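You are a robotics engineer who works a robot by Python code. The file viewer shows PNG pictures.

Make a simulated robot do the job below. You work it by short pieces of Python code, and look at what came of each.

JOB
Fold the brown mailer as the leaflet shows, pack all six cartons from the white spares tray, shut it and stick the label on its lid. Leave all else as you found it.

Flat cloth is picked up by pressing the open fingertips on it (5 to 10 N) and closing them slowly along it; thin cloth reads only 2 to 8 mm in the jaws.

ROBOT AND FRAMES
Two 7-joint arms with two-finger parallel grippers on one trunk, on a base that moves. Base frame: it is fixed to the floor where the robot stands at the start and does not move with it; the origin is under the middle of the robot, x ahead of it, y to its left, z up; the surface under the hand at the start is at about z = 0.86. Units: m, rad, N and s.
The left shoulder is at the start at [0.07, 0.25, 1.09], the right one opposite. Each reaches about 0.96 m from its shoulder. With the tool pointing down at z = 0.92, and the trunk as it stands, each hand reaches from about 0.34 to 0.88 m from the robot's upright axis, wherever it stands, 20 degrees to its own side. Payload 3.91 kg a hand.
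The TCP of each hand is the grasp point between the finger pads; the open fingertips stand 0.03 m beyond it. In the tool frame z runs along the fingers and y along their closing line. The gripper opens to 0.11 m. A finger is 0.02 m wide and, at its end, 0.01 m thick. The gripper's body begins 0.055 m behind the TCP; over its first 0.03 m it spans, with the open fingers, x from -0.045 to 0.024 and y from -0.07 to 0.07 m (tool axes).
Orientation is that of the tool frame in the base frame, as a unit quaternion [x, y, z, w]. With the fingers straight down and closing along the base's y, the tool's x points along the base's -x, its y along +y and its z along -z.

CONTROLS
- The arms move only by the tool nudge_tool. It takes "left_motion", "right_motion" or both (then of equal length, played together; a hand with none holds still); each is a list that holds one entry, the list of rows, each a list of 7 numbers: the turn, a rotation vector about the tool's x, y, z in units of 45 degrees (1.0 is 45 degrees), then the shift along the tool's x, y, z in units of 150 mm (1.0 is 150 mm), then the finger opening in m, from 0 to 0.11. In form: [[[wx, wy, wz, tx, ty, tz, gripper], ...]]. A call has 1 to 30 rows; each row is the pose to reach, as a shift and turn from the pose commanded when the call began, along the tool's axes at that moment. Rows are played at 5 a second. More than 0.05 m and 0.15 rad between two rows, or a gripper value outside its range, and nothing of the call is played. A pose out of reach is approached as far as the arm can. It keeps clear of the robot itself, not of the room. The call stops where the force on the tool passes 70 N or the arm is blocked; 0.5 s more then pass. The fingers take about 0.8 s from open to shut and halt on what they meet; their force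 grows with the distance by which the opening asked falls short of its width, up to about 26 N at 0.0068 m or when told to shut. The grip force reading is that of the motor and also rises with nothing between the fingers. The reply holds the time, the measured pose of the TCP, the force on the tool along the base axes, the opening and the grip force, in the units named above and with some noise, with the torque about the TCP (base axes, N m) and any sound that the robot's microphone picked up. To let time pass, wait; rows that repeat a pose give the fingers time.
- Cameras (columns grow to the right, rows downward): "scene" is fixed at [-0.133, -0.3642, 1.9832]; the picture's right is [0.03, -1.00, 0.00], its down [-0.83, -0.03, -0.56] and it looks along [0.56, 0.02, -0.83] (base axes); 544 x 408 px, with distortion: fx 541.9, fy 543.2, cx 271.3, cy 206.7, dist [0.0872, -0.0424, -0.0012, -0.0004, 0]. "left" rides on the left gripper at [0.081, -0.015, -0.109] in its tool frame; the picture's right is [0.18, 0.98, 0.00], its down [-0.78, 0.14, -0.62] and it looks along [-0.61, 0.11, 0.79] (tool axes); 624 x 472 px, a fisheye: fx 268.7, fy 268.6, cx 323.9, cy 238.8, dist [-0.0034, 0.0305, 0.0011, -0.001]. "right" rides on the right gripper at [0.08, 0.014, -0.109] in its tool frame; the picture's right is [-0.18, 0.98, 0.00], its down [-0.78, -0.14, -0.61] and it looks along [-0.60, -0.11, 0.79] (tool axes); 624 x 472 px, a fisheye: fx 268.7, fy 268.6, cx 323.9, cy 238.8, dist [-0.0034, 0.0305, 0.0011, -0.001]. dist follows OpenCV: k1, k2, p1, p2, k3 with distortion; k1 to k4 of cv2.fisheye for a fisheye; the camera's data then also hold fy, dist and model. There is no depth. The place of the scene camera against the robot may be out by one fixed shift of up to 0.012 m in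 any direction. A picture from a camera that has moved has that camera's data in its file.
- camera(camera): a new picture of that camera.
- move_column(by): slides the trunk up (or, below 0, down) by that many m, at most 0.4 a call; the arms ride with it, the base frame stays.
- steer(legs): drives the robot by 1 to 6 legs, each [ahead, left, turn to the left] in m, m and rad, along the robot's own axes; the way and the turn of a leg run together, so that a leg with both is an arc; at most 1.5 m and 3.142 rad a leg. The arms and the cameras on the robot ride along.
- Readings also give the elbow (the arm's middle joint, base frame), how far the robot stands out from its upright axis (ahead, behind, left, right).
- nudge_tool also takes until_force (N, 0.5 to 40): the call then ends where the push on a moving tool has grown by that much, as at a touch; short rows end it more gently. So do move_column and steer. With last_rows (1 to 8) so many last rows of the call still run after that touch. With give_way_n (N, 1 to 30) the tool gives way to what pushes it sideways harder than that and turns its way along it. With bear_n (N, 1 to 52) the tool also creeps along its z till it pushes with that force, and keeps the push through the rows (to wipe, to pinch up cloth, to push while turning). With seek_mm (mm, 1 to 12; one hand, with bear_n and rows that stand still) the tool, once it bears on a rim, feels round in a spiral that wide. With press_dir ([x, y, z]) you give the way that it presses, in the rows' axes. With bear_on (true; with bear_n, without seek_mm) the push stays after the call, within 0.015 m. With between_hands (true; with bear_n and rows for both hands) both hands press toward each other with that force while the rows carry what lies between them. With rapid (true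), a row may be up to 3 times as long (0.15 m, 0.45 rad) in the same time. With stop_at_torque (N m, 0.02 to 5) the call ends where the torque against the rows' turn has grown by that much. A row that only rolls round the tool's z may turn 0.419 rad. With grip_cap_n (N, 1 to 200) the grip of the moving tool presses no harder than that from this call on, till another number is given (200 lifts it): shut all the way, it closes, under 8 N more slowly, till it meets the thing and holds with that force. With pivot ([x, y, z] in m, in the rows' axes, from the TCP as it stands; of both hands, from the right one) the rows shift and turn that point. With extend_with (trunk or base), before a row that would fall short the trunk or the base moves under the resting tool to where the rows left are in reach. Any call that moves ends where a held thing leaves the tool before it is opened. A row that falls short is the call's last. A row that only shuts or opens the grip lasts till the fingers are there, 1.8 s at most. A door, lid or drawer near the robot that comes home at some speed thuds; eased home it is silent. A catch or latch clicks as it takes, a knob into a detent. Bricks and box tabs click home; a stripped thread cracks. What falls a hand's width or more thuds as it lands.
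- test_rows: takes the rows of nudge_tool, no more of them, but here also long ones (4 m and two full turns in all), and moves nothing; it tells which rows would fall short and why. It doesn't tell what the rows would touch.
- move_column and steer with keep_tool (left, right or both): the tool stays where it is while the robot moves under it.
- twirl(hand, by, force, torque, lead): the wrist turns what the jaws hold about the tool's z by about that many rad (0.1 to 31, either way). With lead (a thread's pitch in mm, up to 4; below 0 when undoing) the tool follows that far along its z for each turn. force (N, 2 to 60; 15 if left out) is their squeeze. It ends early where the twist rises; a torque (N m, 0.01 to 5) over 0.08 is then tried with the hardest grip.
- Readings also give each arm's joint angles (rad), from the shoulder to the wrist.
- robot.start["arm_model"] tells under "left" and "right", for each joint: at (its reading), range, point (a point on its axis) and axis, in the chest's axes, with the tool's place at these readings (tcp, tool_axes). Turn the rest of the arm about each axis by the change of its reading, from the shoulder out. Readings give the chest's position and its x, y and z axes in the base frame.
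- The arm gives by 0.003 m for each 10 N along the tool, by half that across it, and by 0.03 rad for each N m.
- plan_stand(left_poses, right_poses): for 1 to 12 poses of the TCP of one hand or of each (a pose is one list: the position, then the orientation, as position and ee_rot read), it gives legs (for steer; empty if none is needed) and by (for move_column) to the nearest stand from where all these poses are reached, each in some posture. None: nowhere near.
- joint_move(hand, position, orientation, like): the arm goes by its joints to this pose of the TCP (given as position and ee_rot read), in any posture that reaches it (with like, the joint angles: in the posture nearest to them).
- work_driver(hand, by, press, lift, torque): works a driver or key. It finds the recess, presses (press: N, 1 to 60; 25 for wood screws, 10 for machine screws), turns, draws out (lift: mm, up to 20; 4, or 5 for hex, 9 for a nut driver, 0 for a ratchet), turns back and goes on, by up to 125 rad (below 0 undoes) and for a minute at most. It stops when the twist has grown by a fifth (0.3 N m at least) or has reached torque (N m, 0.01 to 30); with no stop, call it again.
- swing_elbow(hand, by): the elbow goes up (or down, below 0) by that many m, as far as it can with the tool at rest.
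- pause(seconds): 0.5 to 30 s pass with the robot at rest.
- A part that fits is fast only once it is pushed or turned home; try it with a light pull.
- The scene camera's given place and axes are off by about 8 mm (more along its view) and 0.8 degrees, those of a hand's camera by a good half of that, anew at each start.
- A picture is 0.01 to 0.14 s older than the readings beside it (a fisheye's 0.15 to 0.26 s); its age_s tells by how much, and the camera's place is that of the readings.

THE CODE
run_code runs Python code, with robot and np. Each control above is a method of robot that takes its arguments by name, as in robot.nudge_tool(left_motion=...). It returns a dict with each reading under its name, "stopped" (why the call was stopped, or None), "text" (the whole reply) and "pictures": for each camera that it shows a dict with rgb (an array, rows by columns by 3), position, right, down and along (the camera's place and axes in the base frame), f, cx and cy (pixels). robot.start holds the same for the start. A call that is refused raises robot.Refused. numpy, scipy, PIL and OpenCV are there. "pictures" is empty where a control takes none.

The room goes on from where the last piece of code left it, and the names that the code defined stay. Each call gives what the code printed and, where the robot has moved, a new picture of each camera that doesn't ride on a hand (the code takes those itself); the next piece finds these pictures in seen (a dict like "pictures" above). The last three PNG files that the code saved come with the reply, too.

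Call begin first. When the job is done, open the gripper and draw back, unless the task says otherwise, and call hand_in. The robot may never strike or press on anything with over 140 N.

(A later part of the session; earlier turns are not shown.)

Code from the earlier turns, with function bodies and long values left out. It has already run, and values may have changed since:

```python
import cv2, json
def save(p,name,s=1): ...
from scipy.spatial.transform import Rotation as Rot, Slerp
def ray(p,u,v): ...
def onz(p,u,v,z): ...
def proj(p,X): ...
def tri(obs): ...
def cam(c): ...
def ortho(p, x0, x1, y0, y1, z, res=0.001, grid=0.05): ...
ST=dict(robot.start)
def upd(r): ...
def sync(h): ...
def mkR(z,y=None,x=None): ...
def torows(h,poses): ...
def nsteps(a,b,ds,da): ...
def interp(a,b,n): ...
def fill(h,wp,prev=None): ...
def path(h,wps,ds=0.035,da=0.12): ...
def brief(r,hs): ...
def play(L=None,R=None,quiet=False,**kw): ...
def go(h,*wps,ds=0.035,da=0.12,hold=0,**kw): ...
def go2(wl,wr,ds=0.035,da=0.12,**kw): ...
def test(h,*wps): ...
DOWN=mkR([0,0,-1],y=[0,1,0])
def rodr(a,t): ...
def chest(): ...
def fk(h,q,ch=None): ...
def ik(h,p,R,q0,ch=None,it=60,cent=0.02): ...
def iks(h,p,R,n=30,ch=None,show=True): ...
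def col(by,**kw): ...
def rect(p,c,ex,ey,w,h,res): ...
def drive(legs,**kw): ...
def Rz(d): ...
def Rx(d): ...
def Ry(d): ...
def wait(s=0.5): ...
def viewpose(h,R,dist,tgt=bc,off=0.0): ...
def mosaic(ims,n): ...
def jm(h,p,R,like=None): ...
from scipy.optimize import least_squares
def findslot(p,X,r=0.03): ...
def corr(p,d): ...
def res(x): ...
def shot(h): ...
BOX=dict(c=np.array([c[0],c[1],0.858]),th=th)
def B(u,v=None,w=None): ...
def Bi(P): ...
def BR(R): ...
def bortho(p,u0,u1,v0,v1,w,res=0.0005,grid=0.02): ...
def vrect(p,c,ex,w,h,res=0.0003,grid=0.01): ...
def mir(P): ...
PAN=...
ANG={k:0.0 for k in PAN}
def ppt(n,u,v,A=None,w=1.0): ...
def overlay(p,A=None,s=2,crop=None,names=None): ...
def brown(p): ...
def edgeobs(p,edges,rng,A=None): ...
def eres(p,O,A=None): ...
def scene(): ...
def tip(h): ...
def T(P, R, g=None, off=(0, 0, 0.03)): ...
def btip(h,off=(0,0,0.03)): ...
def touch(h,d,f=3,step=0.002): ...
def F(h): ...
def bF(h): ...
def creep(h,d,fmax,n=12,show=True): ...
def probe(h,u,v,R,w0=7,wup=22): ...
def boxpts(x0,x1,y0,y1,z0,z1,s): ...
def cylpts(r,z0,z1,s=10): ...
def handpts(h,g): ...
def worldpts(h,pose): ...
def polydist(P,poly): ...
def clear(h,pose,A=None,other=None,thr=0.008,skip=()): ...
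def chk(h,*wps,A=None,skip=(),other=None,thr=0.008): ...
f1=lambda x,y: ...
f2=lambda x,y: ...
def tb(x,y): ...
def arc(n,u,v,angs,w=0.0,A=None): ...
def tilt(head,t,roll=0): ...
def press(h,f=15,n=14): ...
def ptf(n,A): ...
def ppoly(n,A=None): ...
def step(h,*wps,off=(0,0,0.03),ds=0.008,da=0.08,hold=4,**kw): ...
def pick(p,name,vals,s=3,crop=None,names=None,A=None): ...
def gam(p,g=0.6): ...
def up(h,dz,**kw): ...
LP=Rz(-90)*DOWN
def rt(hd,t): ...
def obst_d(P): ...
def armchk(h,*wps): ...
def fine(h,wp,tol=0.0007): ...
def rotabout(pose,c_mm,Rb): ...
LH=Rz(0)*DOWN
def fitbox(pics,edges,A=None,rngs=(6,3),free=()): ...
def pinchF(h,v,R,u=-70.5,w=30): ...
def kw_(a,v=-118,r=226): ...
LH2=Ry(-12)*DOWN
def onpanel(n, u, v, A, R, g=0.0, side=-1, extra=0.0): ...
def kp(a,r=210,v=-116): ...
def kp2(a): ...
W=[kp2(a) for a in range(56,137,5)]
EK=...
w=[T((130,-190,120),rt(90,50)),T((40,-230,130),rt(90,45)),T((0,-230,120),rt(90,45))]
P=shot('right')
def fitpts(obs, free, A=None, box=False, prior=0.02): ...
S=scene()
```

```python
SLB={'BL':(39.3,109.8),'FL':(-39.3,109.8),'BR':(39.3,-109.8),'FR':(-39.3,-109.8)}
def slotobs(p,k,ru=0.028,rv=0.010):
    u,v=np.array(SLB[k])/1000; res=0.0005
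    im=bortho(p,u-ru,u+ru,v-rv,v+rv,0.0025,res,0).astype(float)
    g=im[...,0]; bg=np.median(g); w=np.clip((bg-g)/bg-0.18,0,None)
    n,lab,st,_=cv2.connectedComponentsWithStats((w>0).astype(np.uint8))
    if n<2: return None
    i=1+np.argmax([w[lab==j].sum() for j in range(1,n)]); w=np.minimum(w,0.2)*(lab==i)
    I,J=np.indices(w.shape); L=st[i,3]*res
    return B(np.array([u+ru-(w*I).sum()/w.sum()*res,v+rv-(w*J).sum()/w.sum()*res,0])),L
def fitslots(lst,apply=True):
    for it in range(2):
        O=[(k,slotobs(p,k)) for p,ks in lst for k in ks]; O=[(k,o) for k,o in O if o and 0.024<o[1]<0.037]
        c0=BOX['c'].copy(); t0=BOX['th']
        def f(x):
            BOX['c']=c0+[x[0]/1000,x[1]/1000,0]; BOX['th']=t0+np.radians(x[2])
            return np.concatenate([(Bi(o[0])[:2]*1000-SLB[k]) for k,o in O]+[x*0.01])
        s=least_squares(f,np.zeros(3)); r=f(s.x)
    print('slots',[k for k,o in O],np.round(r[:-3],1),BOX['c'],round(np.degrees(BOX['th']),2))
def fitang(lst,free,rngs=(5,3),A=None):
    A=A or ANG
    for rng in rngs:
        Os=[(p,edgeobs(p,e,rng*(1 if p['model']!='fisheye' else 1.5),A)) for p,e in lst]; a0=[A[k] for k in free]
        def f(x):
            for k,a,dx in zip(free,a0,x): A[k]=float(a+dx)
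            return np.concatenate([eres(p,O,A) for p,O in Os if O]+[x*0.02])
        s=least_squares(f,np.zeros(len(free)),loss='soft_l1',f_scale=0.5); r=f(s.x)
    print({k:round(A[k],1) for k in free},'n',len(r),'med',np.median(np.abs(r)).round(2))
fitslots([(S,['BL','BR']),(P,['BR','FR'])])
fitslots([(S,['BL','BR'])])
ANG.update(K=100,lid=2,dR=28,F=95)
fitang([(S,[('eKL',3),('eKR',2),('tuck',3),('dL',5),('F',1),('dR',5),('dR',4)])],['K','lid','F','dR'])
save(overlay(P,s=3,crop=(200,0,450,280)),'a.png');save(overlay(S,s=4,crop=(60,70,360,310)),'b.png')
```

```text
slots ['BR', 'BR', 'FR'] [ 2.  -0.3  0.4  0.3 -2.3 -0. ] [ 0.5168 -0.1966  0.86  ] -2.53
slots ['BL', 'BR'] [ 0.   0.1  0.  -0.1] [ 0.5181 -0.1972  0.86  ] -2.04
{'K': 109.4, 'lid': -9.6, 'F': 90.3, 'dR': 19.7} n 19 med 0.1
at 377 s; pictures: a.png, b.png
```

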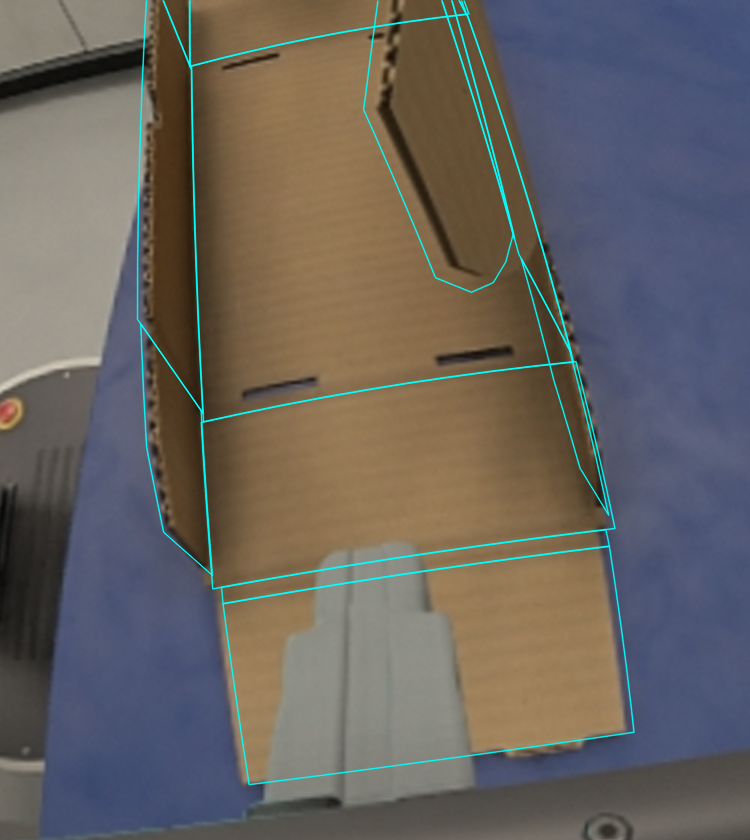

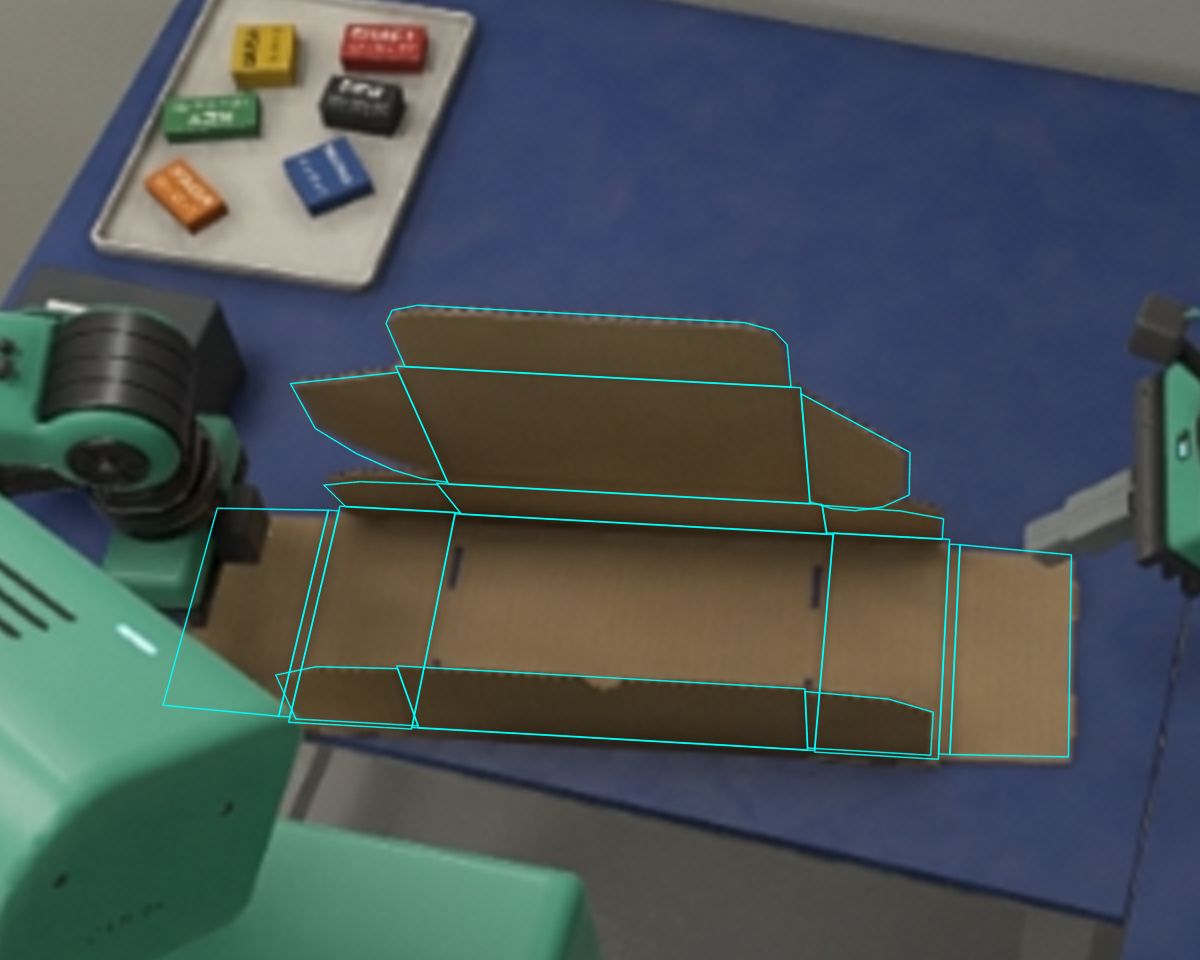

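```python
up('left',0.016,ds=0.004,quiet=True); sync('left'); up('left',0.12,quiet=True)
go('left',T((-20,215,170),Rx(-20)*LP,0.0),quiet=True)
S=scene(); P=shot('right'); PL=shot('left')
BOX['c']=np.array([0.5128,-0.1975,0.86]);BOX['th']=np.radians(-1.55)
fitslots([(S,['BL','BR'])]); fitslots([(P,['BR','FR']),(PL,['FL','BL'])])
ANG.update(K=97,lid=2,dR=26,F=95)
save(overlay(P,s=3,crop=(200,0,450,280)),'a.png');save(overlay(S,s=4,crop=(60,70,360,310)),'b.png');save(overlay(PL,s=2),'c.png')
```

```text
slots [] [] [ 0.5128 -0.1975  0.86  ] -1.55
slots ['BR', 'FR', 'FL', 'BL'] [ 1.2  0.3 -1.   1.  -0.9 -0.5  0.7 -0.7] [ 0.5161 -0.1961  0.86  ] -1.7
at 382 s; pictures: scene, a.png, b.png, c.png
```

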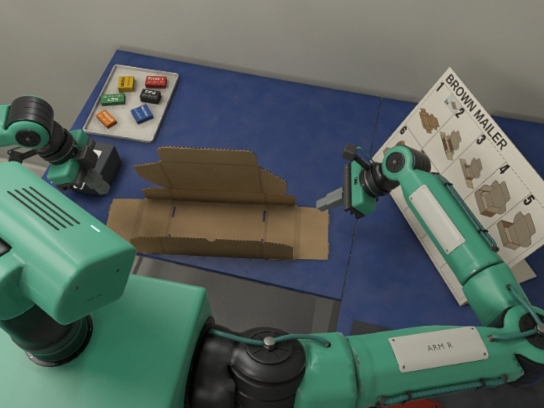

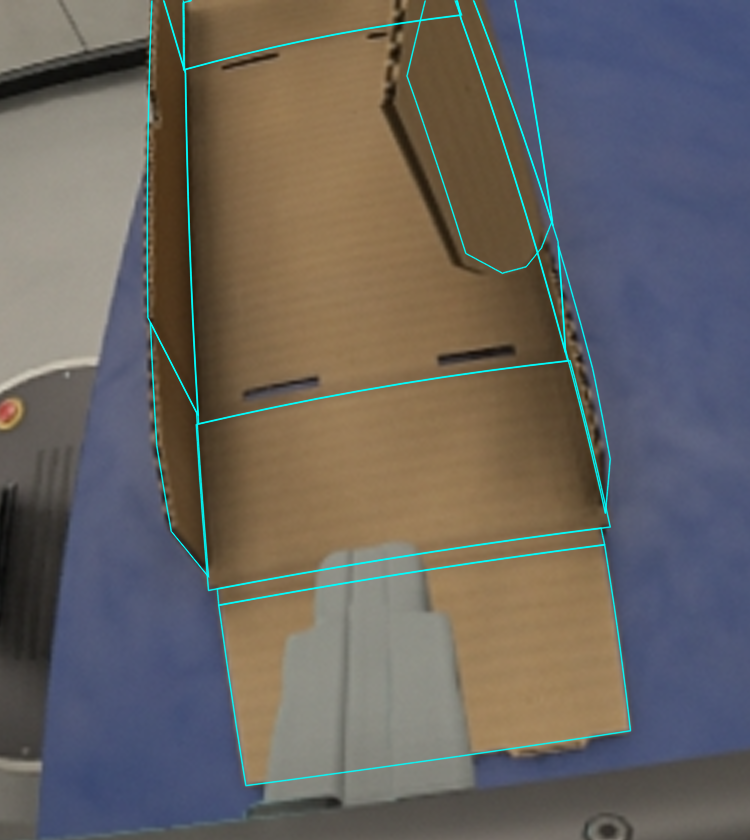

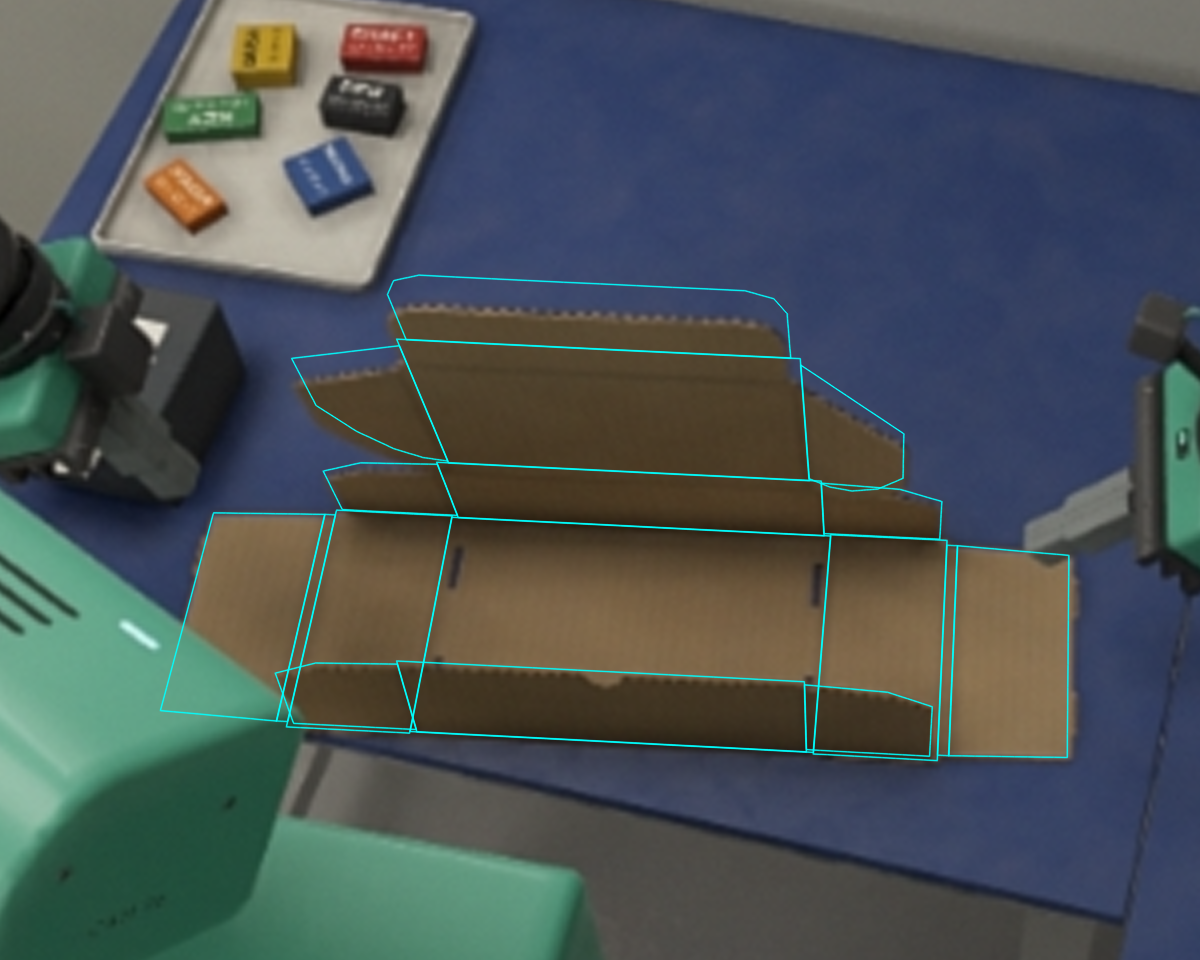

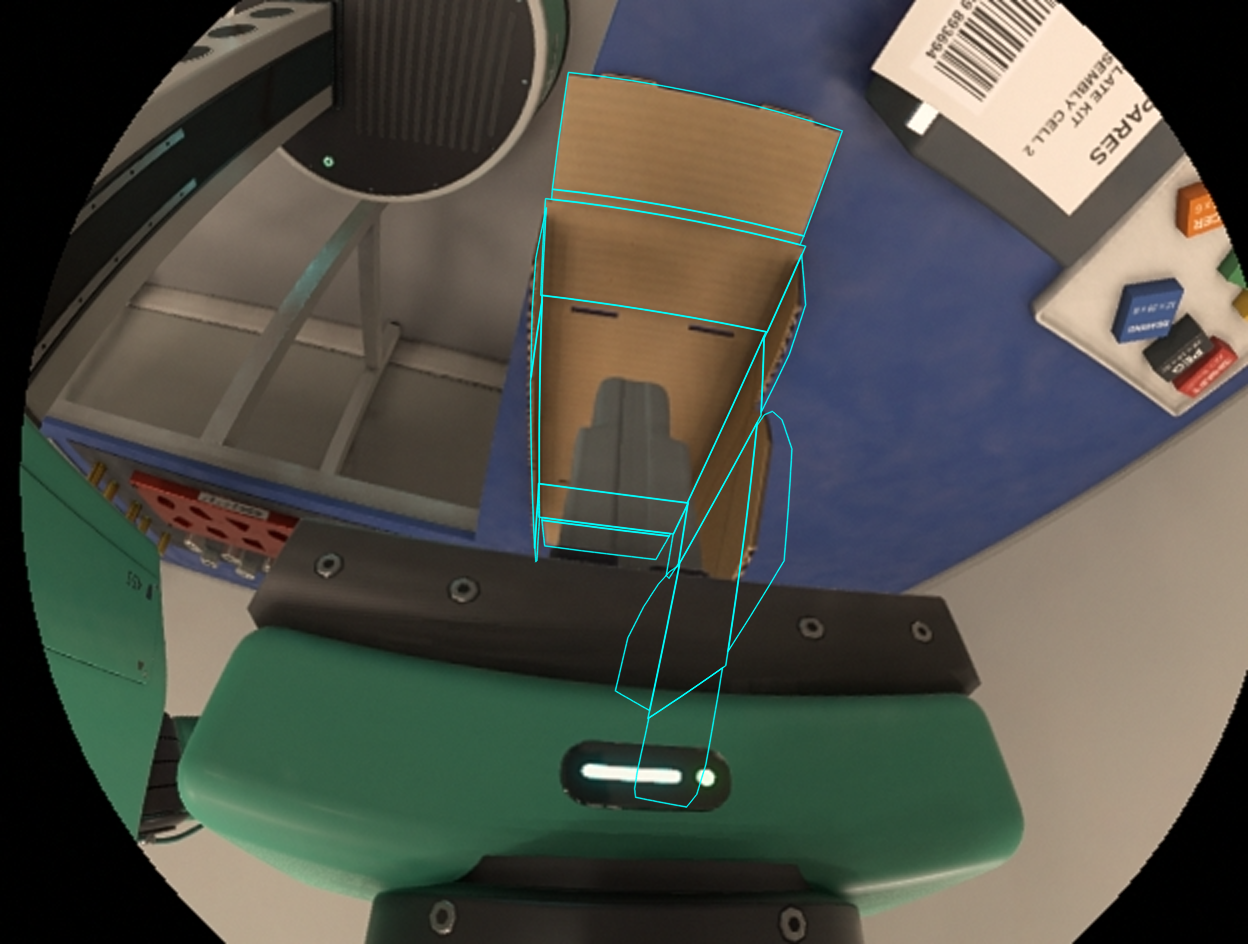

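```python
BOX['c'][1]-=0.0006
ANG.update(K=100,lid=3,dR=22,F=94.5)
fitpts([(P,'dR',266,-168,200+(388+.5)/3-.5,105/3),(P,'dR',212,-168,200+459/3,264/3),(P,'eKR',128,-184,200+598/3,455/3),(PL,'eKL',128,184,799/2,300/2),(PL,'dL',212,168,752/2,556/2),(S,'tuck',359.5,0,60+585/4,70+316/4)],['K','lid','dR'])
def gripon(n,u,v,d,A,xup,g=0.0):
    Rm,t=ptf(n,A); z=Rm@np.array([d[0],d[1],0.]); x=Rm@np.array([xup[0],xup[1],0.])
    return T((Rm@np.array([u/1000,v/1000,0.0015])+t)*1000,mkR(z,x=x),g)
def gd(K,lid,dR,back=0,g=0.0): return gripon('dR',215+0.5*back,-122-0.866*back,(-0.5,0.866),{**ANG,'K':K,'lid':lid,'dR':dR},(0.866,0.5),g)
k,l,d=ANG['K'],ANG['lid'],ANG['dR']
wr=[gd(k,l,d,85,0.04),gd(k,l,d,0,0.04)]
chk('right',*wr)
seq=[gd(95,0,0),gd(95,0,-24),gd(90,0,0),gd(90,-20,0),gd(90,-40,0),gd(90,-20,0),gd(75,-10,0),gd(60,-10,0)]
test('right',*wr,*seq); armchk('right',*wr,*seq)
wl=[T((-60,100,150),Rz(-45)*DOWN,0.1),T((-38,-10,110),LH2,0.10),T((-38,-10,25),LH2,0.10)]
chk('left',*wl,thr=0.015)
```

```text
{'K': 101.1, 'lid': 1.6, 'dR': 17.8} [ 0.5161 -0.1967  0.86  ] -1.7 [ -1.   -1.    1.5   2.   -0.4   2.1  -0.8   1.2   9.1 -56.7  -2.   -0.1]
chk right {}
every row is in reach
arm right {} [ 1.11  0.46 -1.01  0.89  2.21 -1.73  2.25]
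chk left {'fp-dL': (11.9, 5), 'fp-F': (8.9, 30), 'fm-F': (8.9, 30)}
at 382 s; pictures: scene
```

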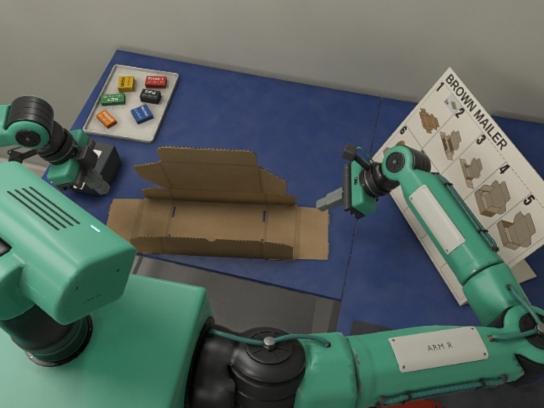

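```python
wl=[T((-70,160,170),Rz(-70)*DOWN,0.0),T((-70,60,140),Rz(-30)*LH2,0.0),T((-38,-10,110),LH2,0.10),T((-38,-10,25),LH2,0.10)]
chk('left',*wl,thr=0.015)
go('left',*wl,quiet=True); sync('left'); go('left',T((-38,-10,9),LH2),ds=0.004,quiet=True); press('left',20)
sync('right'); go('right',wr[0],quiet=True); fine('right',wr[0])
P=shot('right'); save(overlay(P,s=2),'a.png')
```

```text
chk left {'fp-F': (8.9, 32), 'fm-F': (8.9, 32)}
press [-35.9 -10.5   4.2] [ 0.4  6.3 21.1] [0.05, 0.03, -0.03]
at 397 s; pictures: scene, a.png
```

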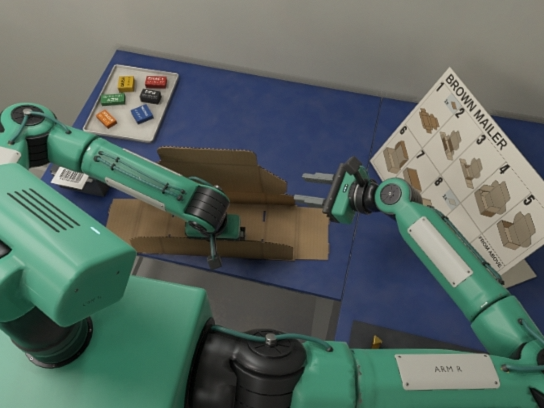

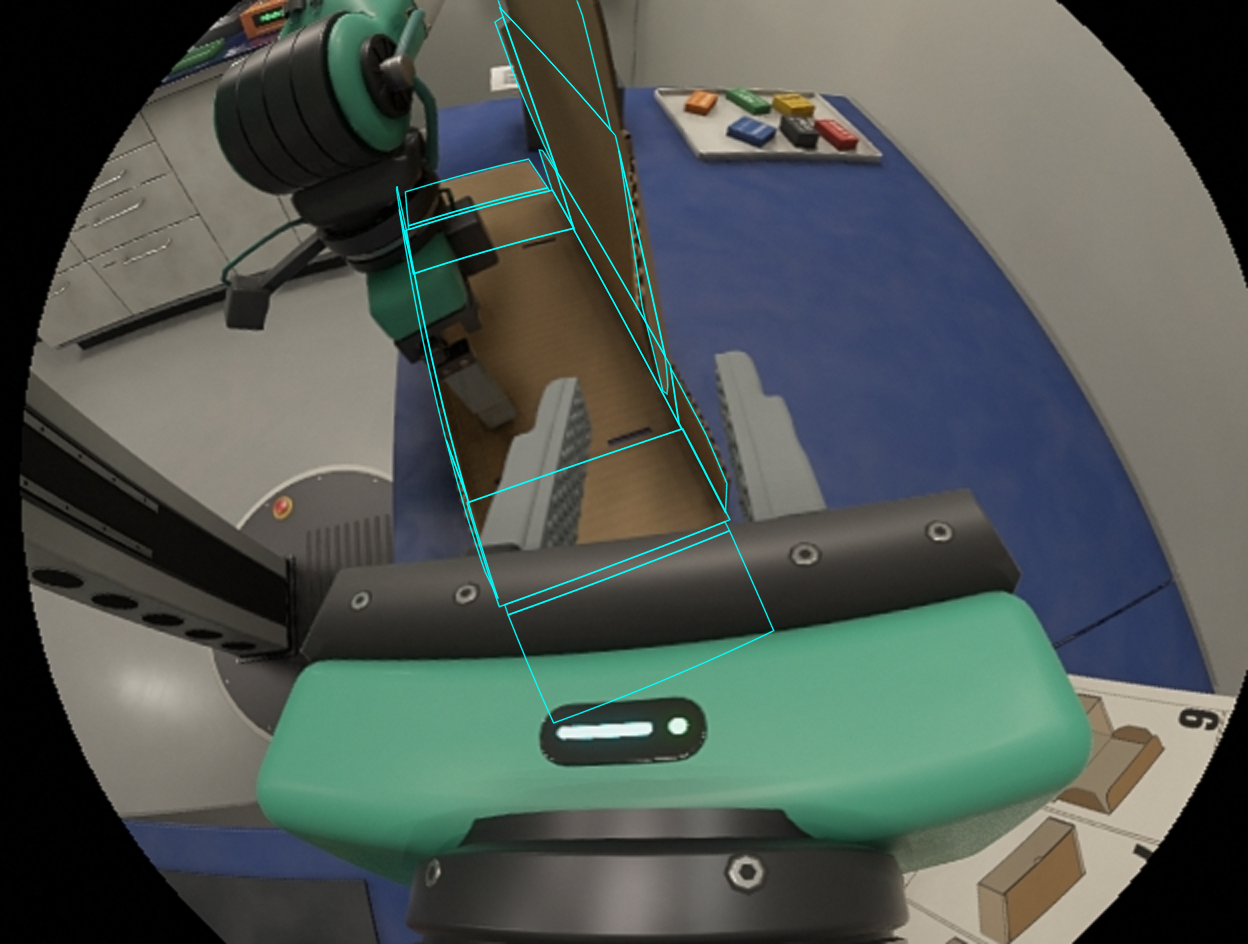

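```python
def bT(h): return np.round(Rot.from_euler('z',BOX['th']).inv().apply(np.array(ST[h+'_torque'],float)),2)
step('right',wr[1],ds=0.012)
go('right',(None,None,0.012),hold=2,quiet=True); go('right',(None,None,0.0),hold=5)
for s in [(97,0,5),(95,0,-8),(93,0,-22)]:
    step('right',gd(*s),da=0.05); print('   ',s,bT('right'),ST['right_width'])
P=shot('right'); ANG.update(K=93,lid=0,dR=-22); save(overlay(P,s=2),'a.png')
```

```text
r [  40.3 -119.7  138.4] [-0.6  0.3  0.1] | other [-35.9 -10.7   4.1] [-0.1  5.  20.1] 
R p=[ 0.5403 -0.3431  1.0107] err=[-1.1  0.3 -0. ] ae=0.010 F=[-0.4, -1.1, -0.4] T=[-0.08, -0.01, -0.01] w=0.0024 g=26.0
right joints allow a turn about the tool's z of: [1.571, -5.061]
r [  56.  -122.   141.2] [ 0.3 -1.   2.7] | other [-35.9 -10.9   4.2] [-0.3  4.5 19.1] 
    (97, 0, 5) [ 0.11 -0.01 -0.06] 0.0024
r [  63.7 -122.1  142.9] [-0.2 -0.4  2.5] | other [-35.9 -10.9   4.2] [-0.   4.  18.3] 
    (95, 0, -8) [ 0.16  0.02 -0.05] 0.0024
r [  72.9 -121.4  143.6] [-0.5  0.6  4.7] | other [-35.9 -11.    4.2] [ 0.8  4.  19.2] 
    (93, 0, -22) [-0.06  0.06 -0.07] 0.0024
at 408 s; pictures: scene, a.png
```

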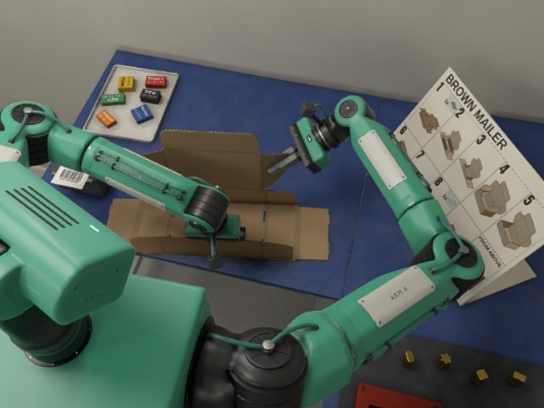

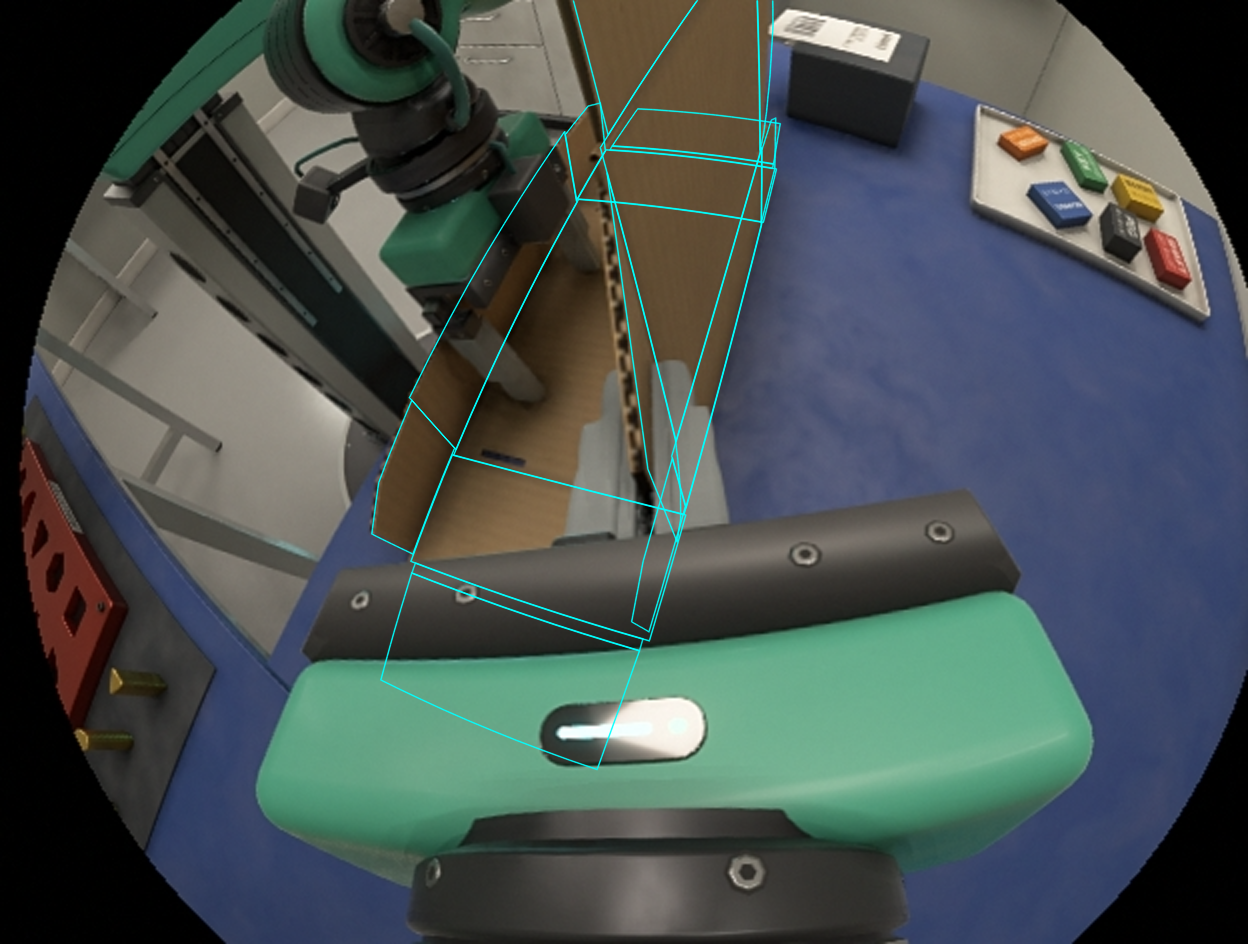

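```python
def gd2(*s,**k):
    p,R,g=gd(*s,**k); return (p+[0,0,0.001],R,g)
for s in [(92,0,-3),(90,-12,0),(90,-22,0),(90,-31,0),(90,-40,0)]:
    step('right',gd2(*s),da=0.05); print('   ',s,bT('right'),ST['right_width'])
    if np.linalg.norm(bT('right'))>0.9 or np.linalg.norm(bF('right'))>12: break
S=scene(); ANG.update(K=s[0],lid=s[1],dR=s[2]); save(overlay(S,s=4,crop=(60,70,360,310)),'b.png')
P=shot('right'); save(overlay(P,s=2),'a.png')
```

```text
r [  69.8 -122.7  142.1] [-0.4 -1.   2.1] | other [-35.8 -11.    4.2] [ 0.2  2.6 19.7] 
    (92, 0, -3) [-0.01 -0.01  0.03] 0.0024
r [  89.9 -122.3  140.8] [ 3.1 -0.4  2.5] | other [-35.9 -11.    4.1] [-0.3  4.2 19.2] 
    (90, -12, 0) [ 0.02 -0.35 -0.07] 0.0024
r [ 101.4 -122.9  139.1] [ 3.1 -1.8  1.3] | other [-35.9 -11.    4.1] [ 0.4  4.8 18.6] 
    (90, -22, 0) [ 0.08 -0.46 -0.14] 0.0025
r [ 111.5 -121.9  134. ] [ 4.2 -0.2  0.8] | other [-37.  -11.6   4.4] [-1.8  3.4 19.2] 
    (90, -31, 0) [-0.03 -0.49 -0.1 ] 0.0025
r [ 119.5 -121.9  128. ] [3.9 1.5 2.2] | other [-37.  -11.7   4.4] [-1.8  1.8 18.5] 
    (90, -40, 0) [ 0.02 -0.37 -0.06] 0.0025
at 418 s; pictures: scene, b.png, a.png
```

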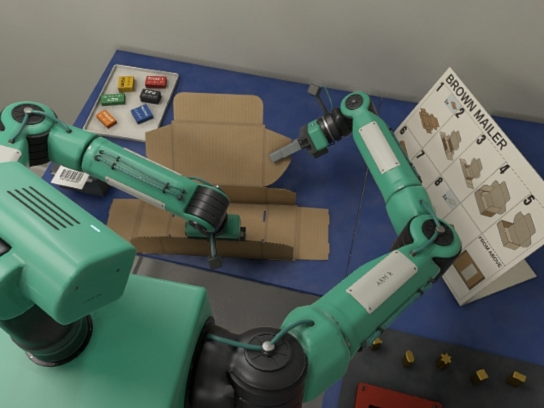

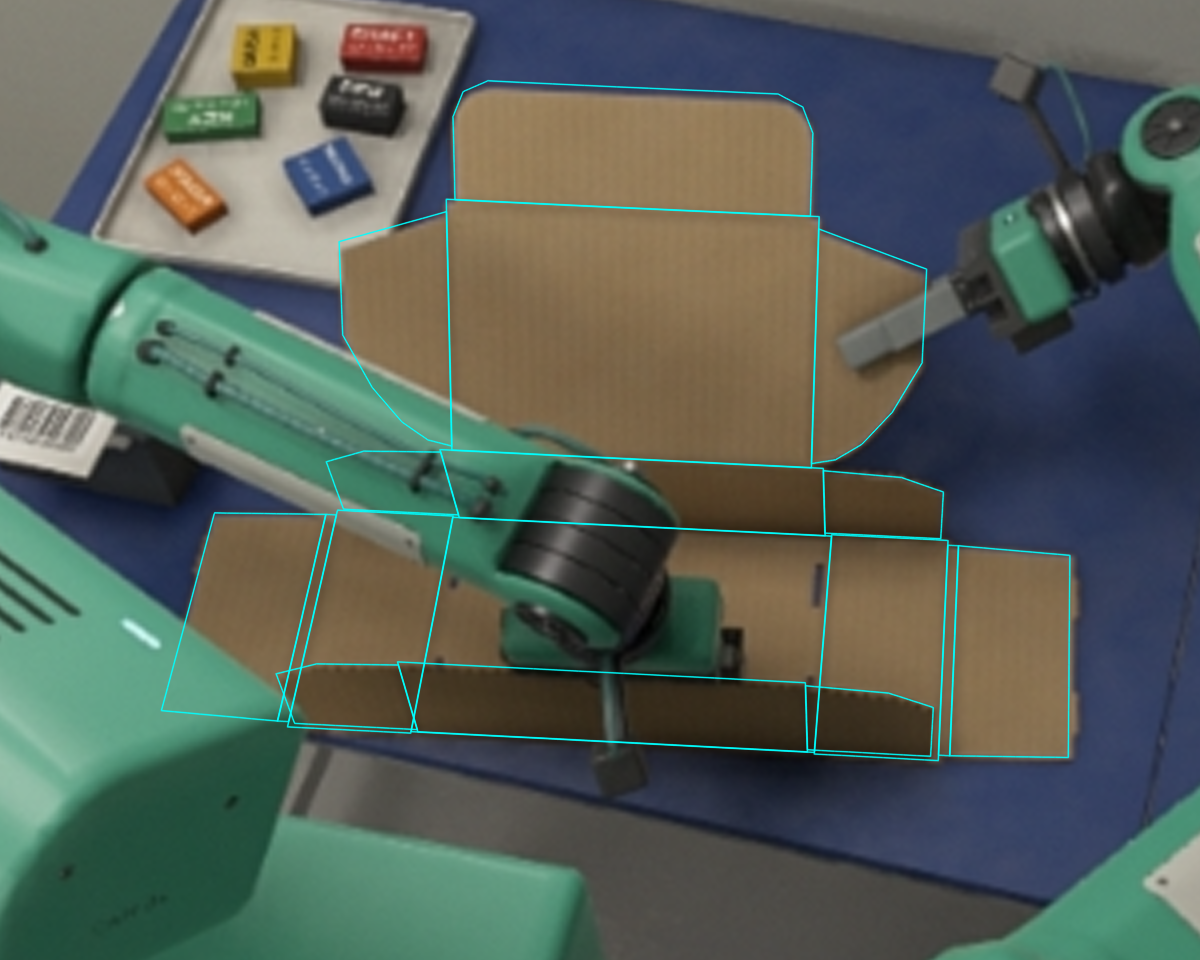

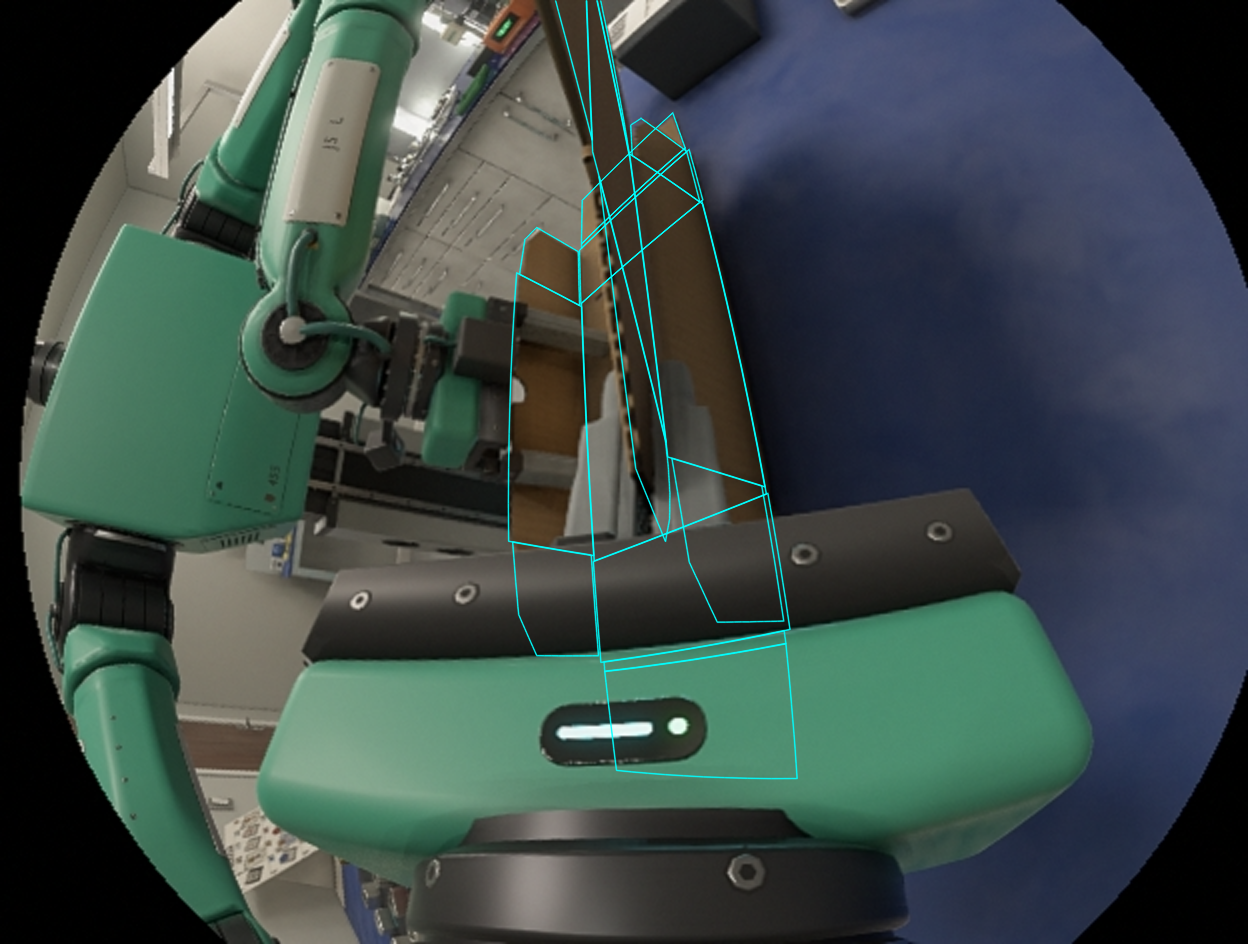

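```python
test('right',gd2(90,-48,0),gd2(85,-25,0),gd2(68,-22,0)); armchk('right',gd2(90,-48,0),gd2(85,-25,0),gd2(68,-22,0))
for s in [(90,-48,0),(90,-35,0),(90,-24,0),(80,-23,0),(70,-22,0),(80,-22,0),(92,-22,0)]:
    step('right',gd2(*s),da=0.05); print('   ',s,bT('right'),ST['right_width'])
    if np.linalg.norm(bT('right'))>0.9 or np.linalg.norm(bF('right'))>12: break
go('right',(None,None,0.05),hold=4,quiet=True)
S=scene(); ANG.update(K=s[0],lid=s[1],dR=s[2]); save(overlay(S,s=4,crop=(60,70,360,310)),'b.png')
P=shot('right'); save(overlay(P,s=2),'a.png')
```

```text
every row is in reach
arm right {} [ 1.11  0.46 -1.04  0.89  2.26 -1.75  2.3 ]
r [ 125.8 -121.7  120.3] [ 3.3 -1.2  3.9] | other [-37.  -11.7   4.4] [-1.8  2.9 19. ] 
    (90, -48, 0) [ 0.03 -0.27 -0.05] 0.0024
r [ 113.6 -123.1  129.6] [-0.  -3.2  0. ] | other [-37.  -11.7   4.4] [-1.2  3.8 18.2] 
    (90, -35, 0) [-0.07 -0.14  0.02] 0.0024
r [ 100.4 -122.3  137. ] [ 1.6 -3.6  1.8] | other [-37.  -11.7   4.4] [-0.7  3.  18.6] 
    (90, -24, 0) [0.04 0.02 0.04] 0.0024
r [ 123.1 -122.5  130.5] [-0.6 -1.7  0.7] | other [-36.9 -11.7   4.4] [-2.1  3.4 19. ] 
    (80, -23, 0) [0.04 0.07 0.06] 0.0024
r [ 144.7 -122.3  122. ] [-0.1  0.4  2.3] | other [-36.9 -11.7   4.4] [-0.9  1.7 18.9] 
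    (70, -22, 0) [-0.01  0.12  0.02] 0.0024
r [ 121.1 -122.2  130. ] [-0.3 -2.4  0.5] | other [-36.9 -11.7   4.4] [-0.7  4.3 19.5] 
    (80, -22, 0) [ 0.13  0.02 -0.04] 0.0024
r [  94.7 -122.7  138.8] [ 0.9 -2.8 -0.9] | other [-36.9 -11.7   4.4] [-1.9  3.7 18. ] 
    (92, -22, 0) [-0.06 -0.02  0.02] 0.0024
at 432 s; pictures: scene, b.png, a.png
```

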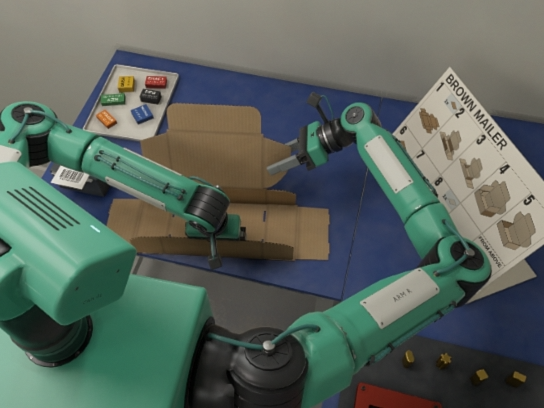

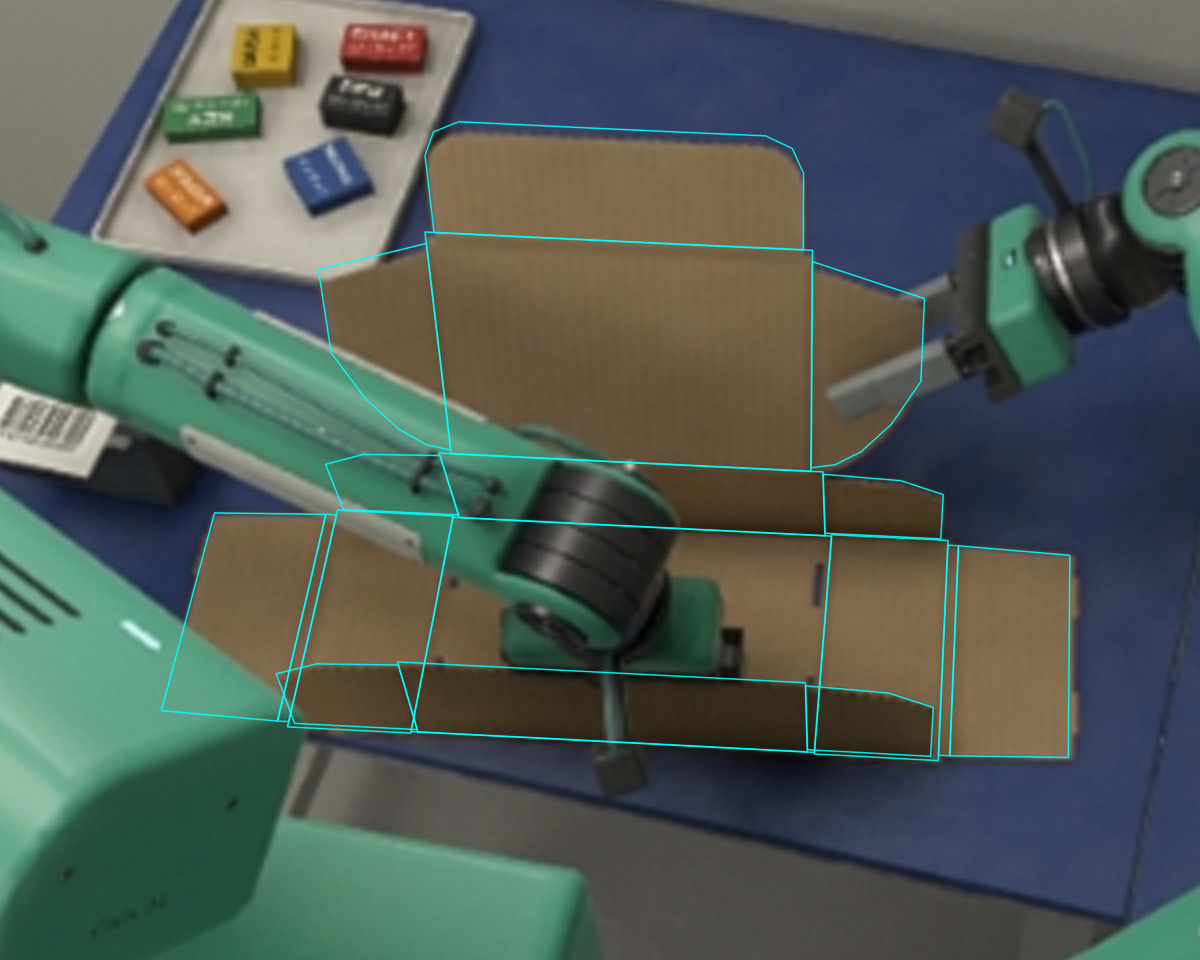

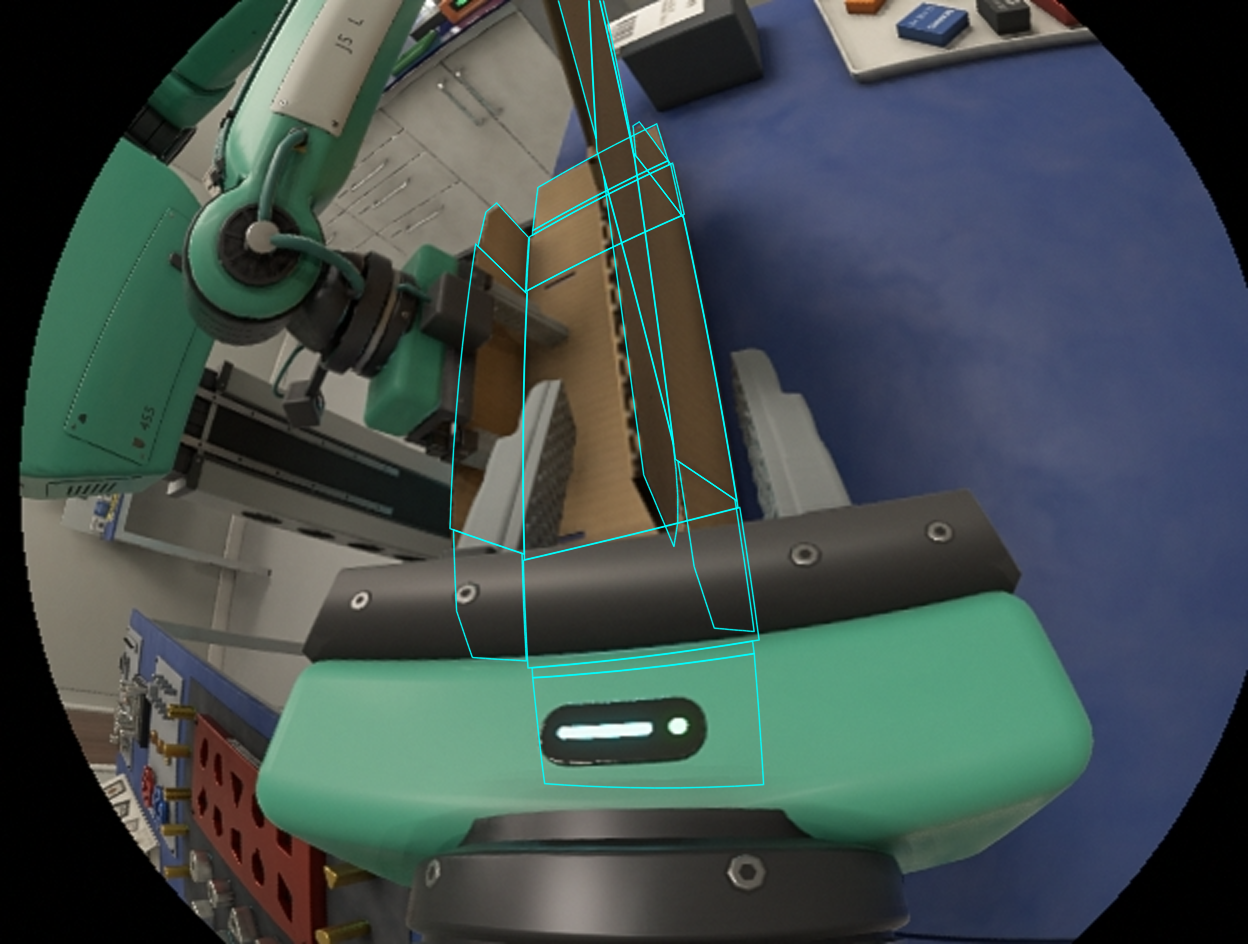

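```python
ANG.update(K=93,lid=-22,dR=0)
sync('right'); go('right',gd(92,-22,0,95,0.05),quiet=True); go('right',(None,None,0.0),quiet=True)
up('left',0.014,ds=0.004,quiet=True); sync('left')
go('left',T((-10,35,14),LH,0.10),ds=0.01,quiet=True); sync('left'); press('left',18)
go('right',T((0,-215,110),rt(90,40),0.0),quiet=True)
S=scene(); P=shot('right')
fitslots([(P,['BR','FR'])]) if False else None
save(overlay(P,s=3,crop=(200,0,480,280)),'a.png');save(overlay(S,s=4,crop=(60,70,360,310)),'b.png')
def earp(n,a,l=54,s=30,t=45,h=None):
    sg=1 if n[2]=='L' else -1; fu=-1 if n[1]=='F' else 1
    hd=-sg*(90+fu*max(0,(60-a))*0.25)
    return onpanel(n,fu*(74.5+s),sg*(113+l),{**ANG,n:a},rt(hd,t))
for n in ('eFR','eKR'):
    W=[earp(n,-18,l=54)]; p,R,g=W[0]; W=[(p+Rot.from_euler('z',BOX['th']).apply([0,-0.045,0.07]),R,g)]+W+[earp(n,a) for a in range(-10,130,10)]
    chk('right',*W,skip=('-'+n,)); test('right',*W)
```

```text
press [-11.4  34.8   3.4] [-0.8  2.7 18.1] [0.21, 0.0, 0.02]
chk right {}
every row is in reach
chk right {'body-dR': (1.5, 29)}
every row is in reach
at 447 s; pictures: scene, a.png, b.png
```

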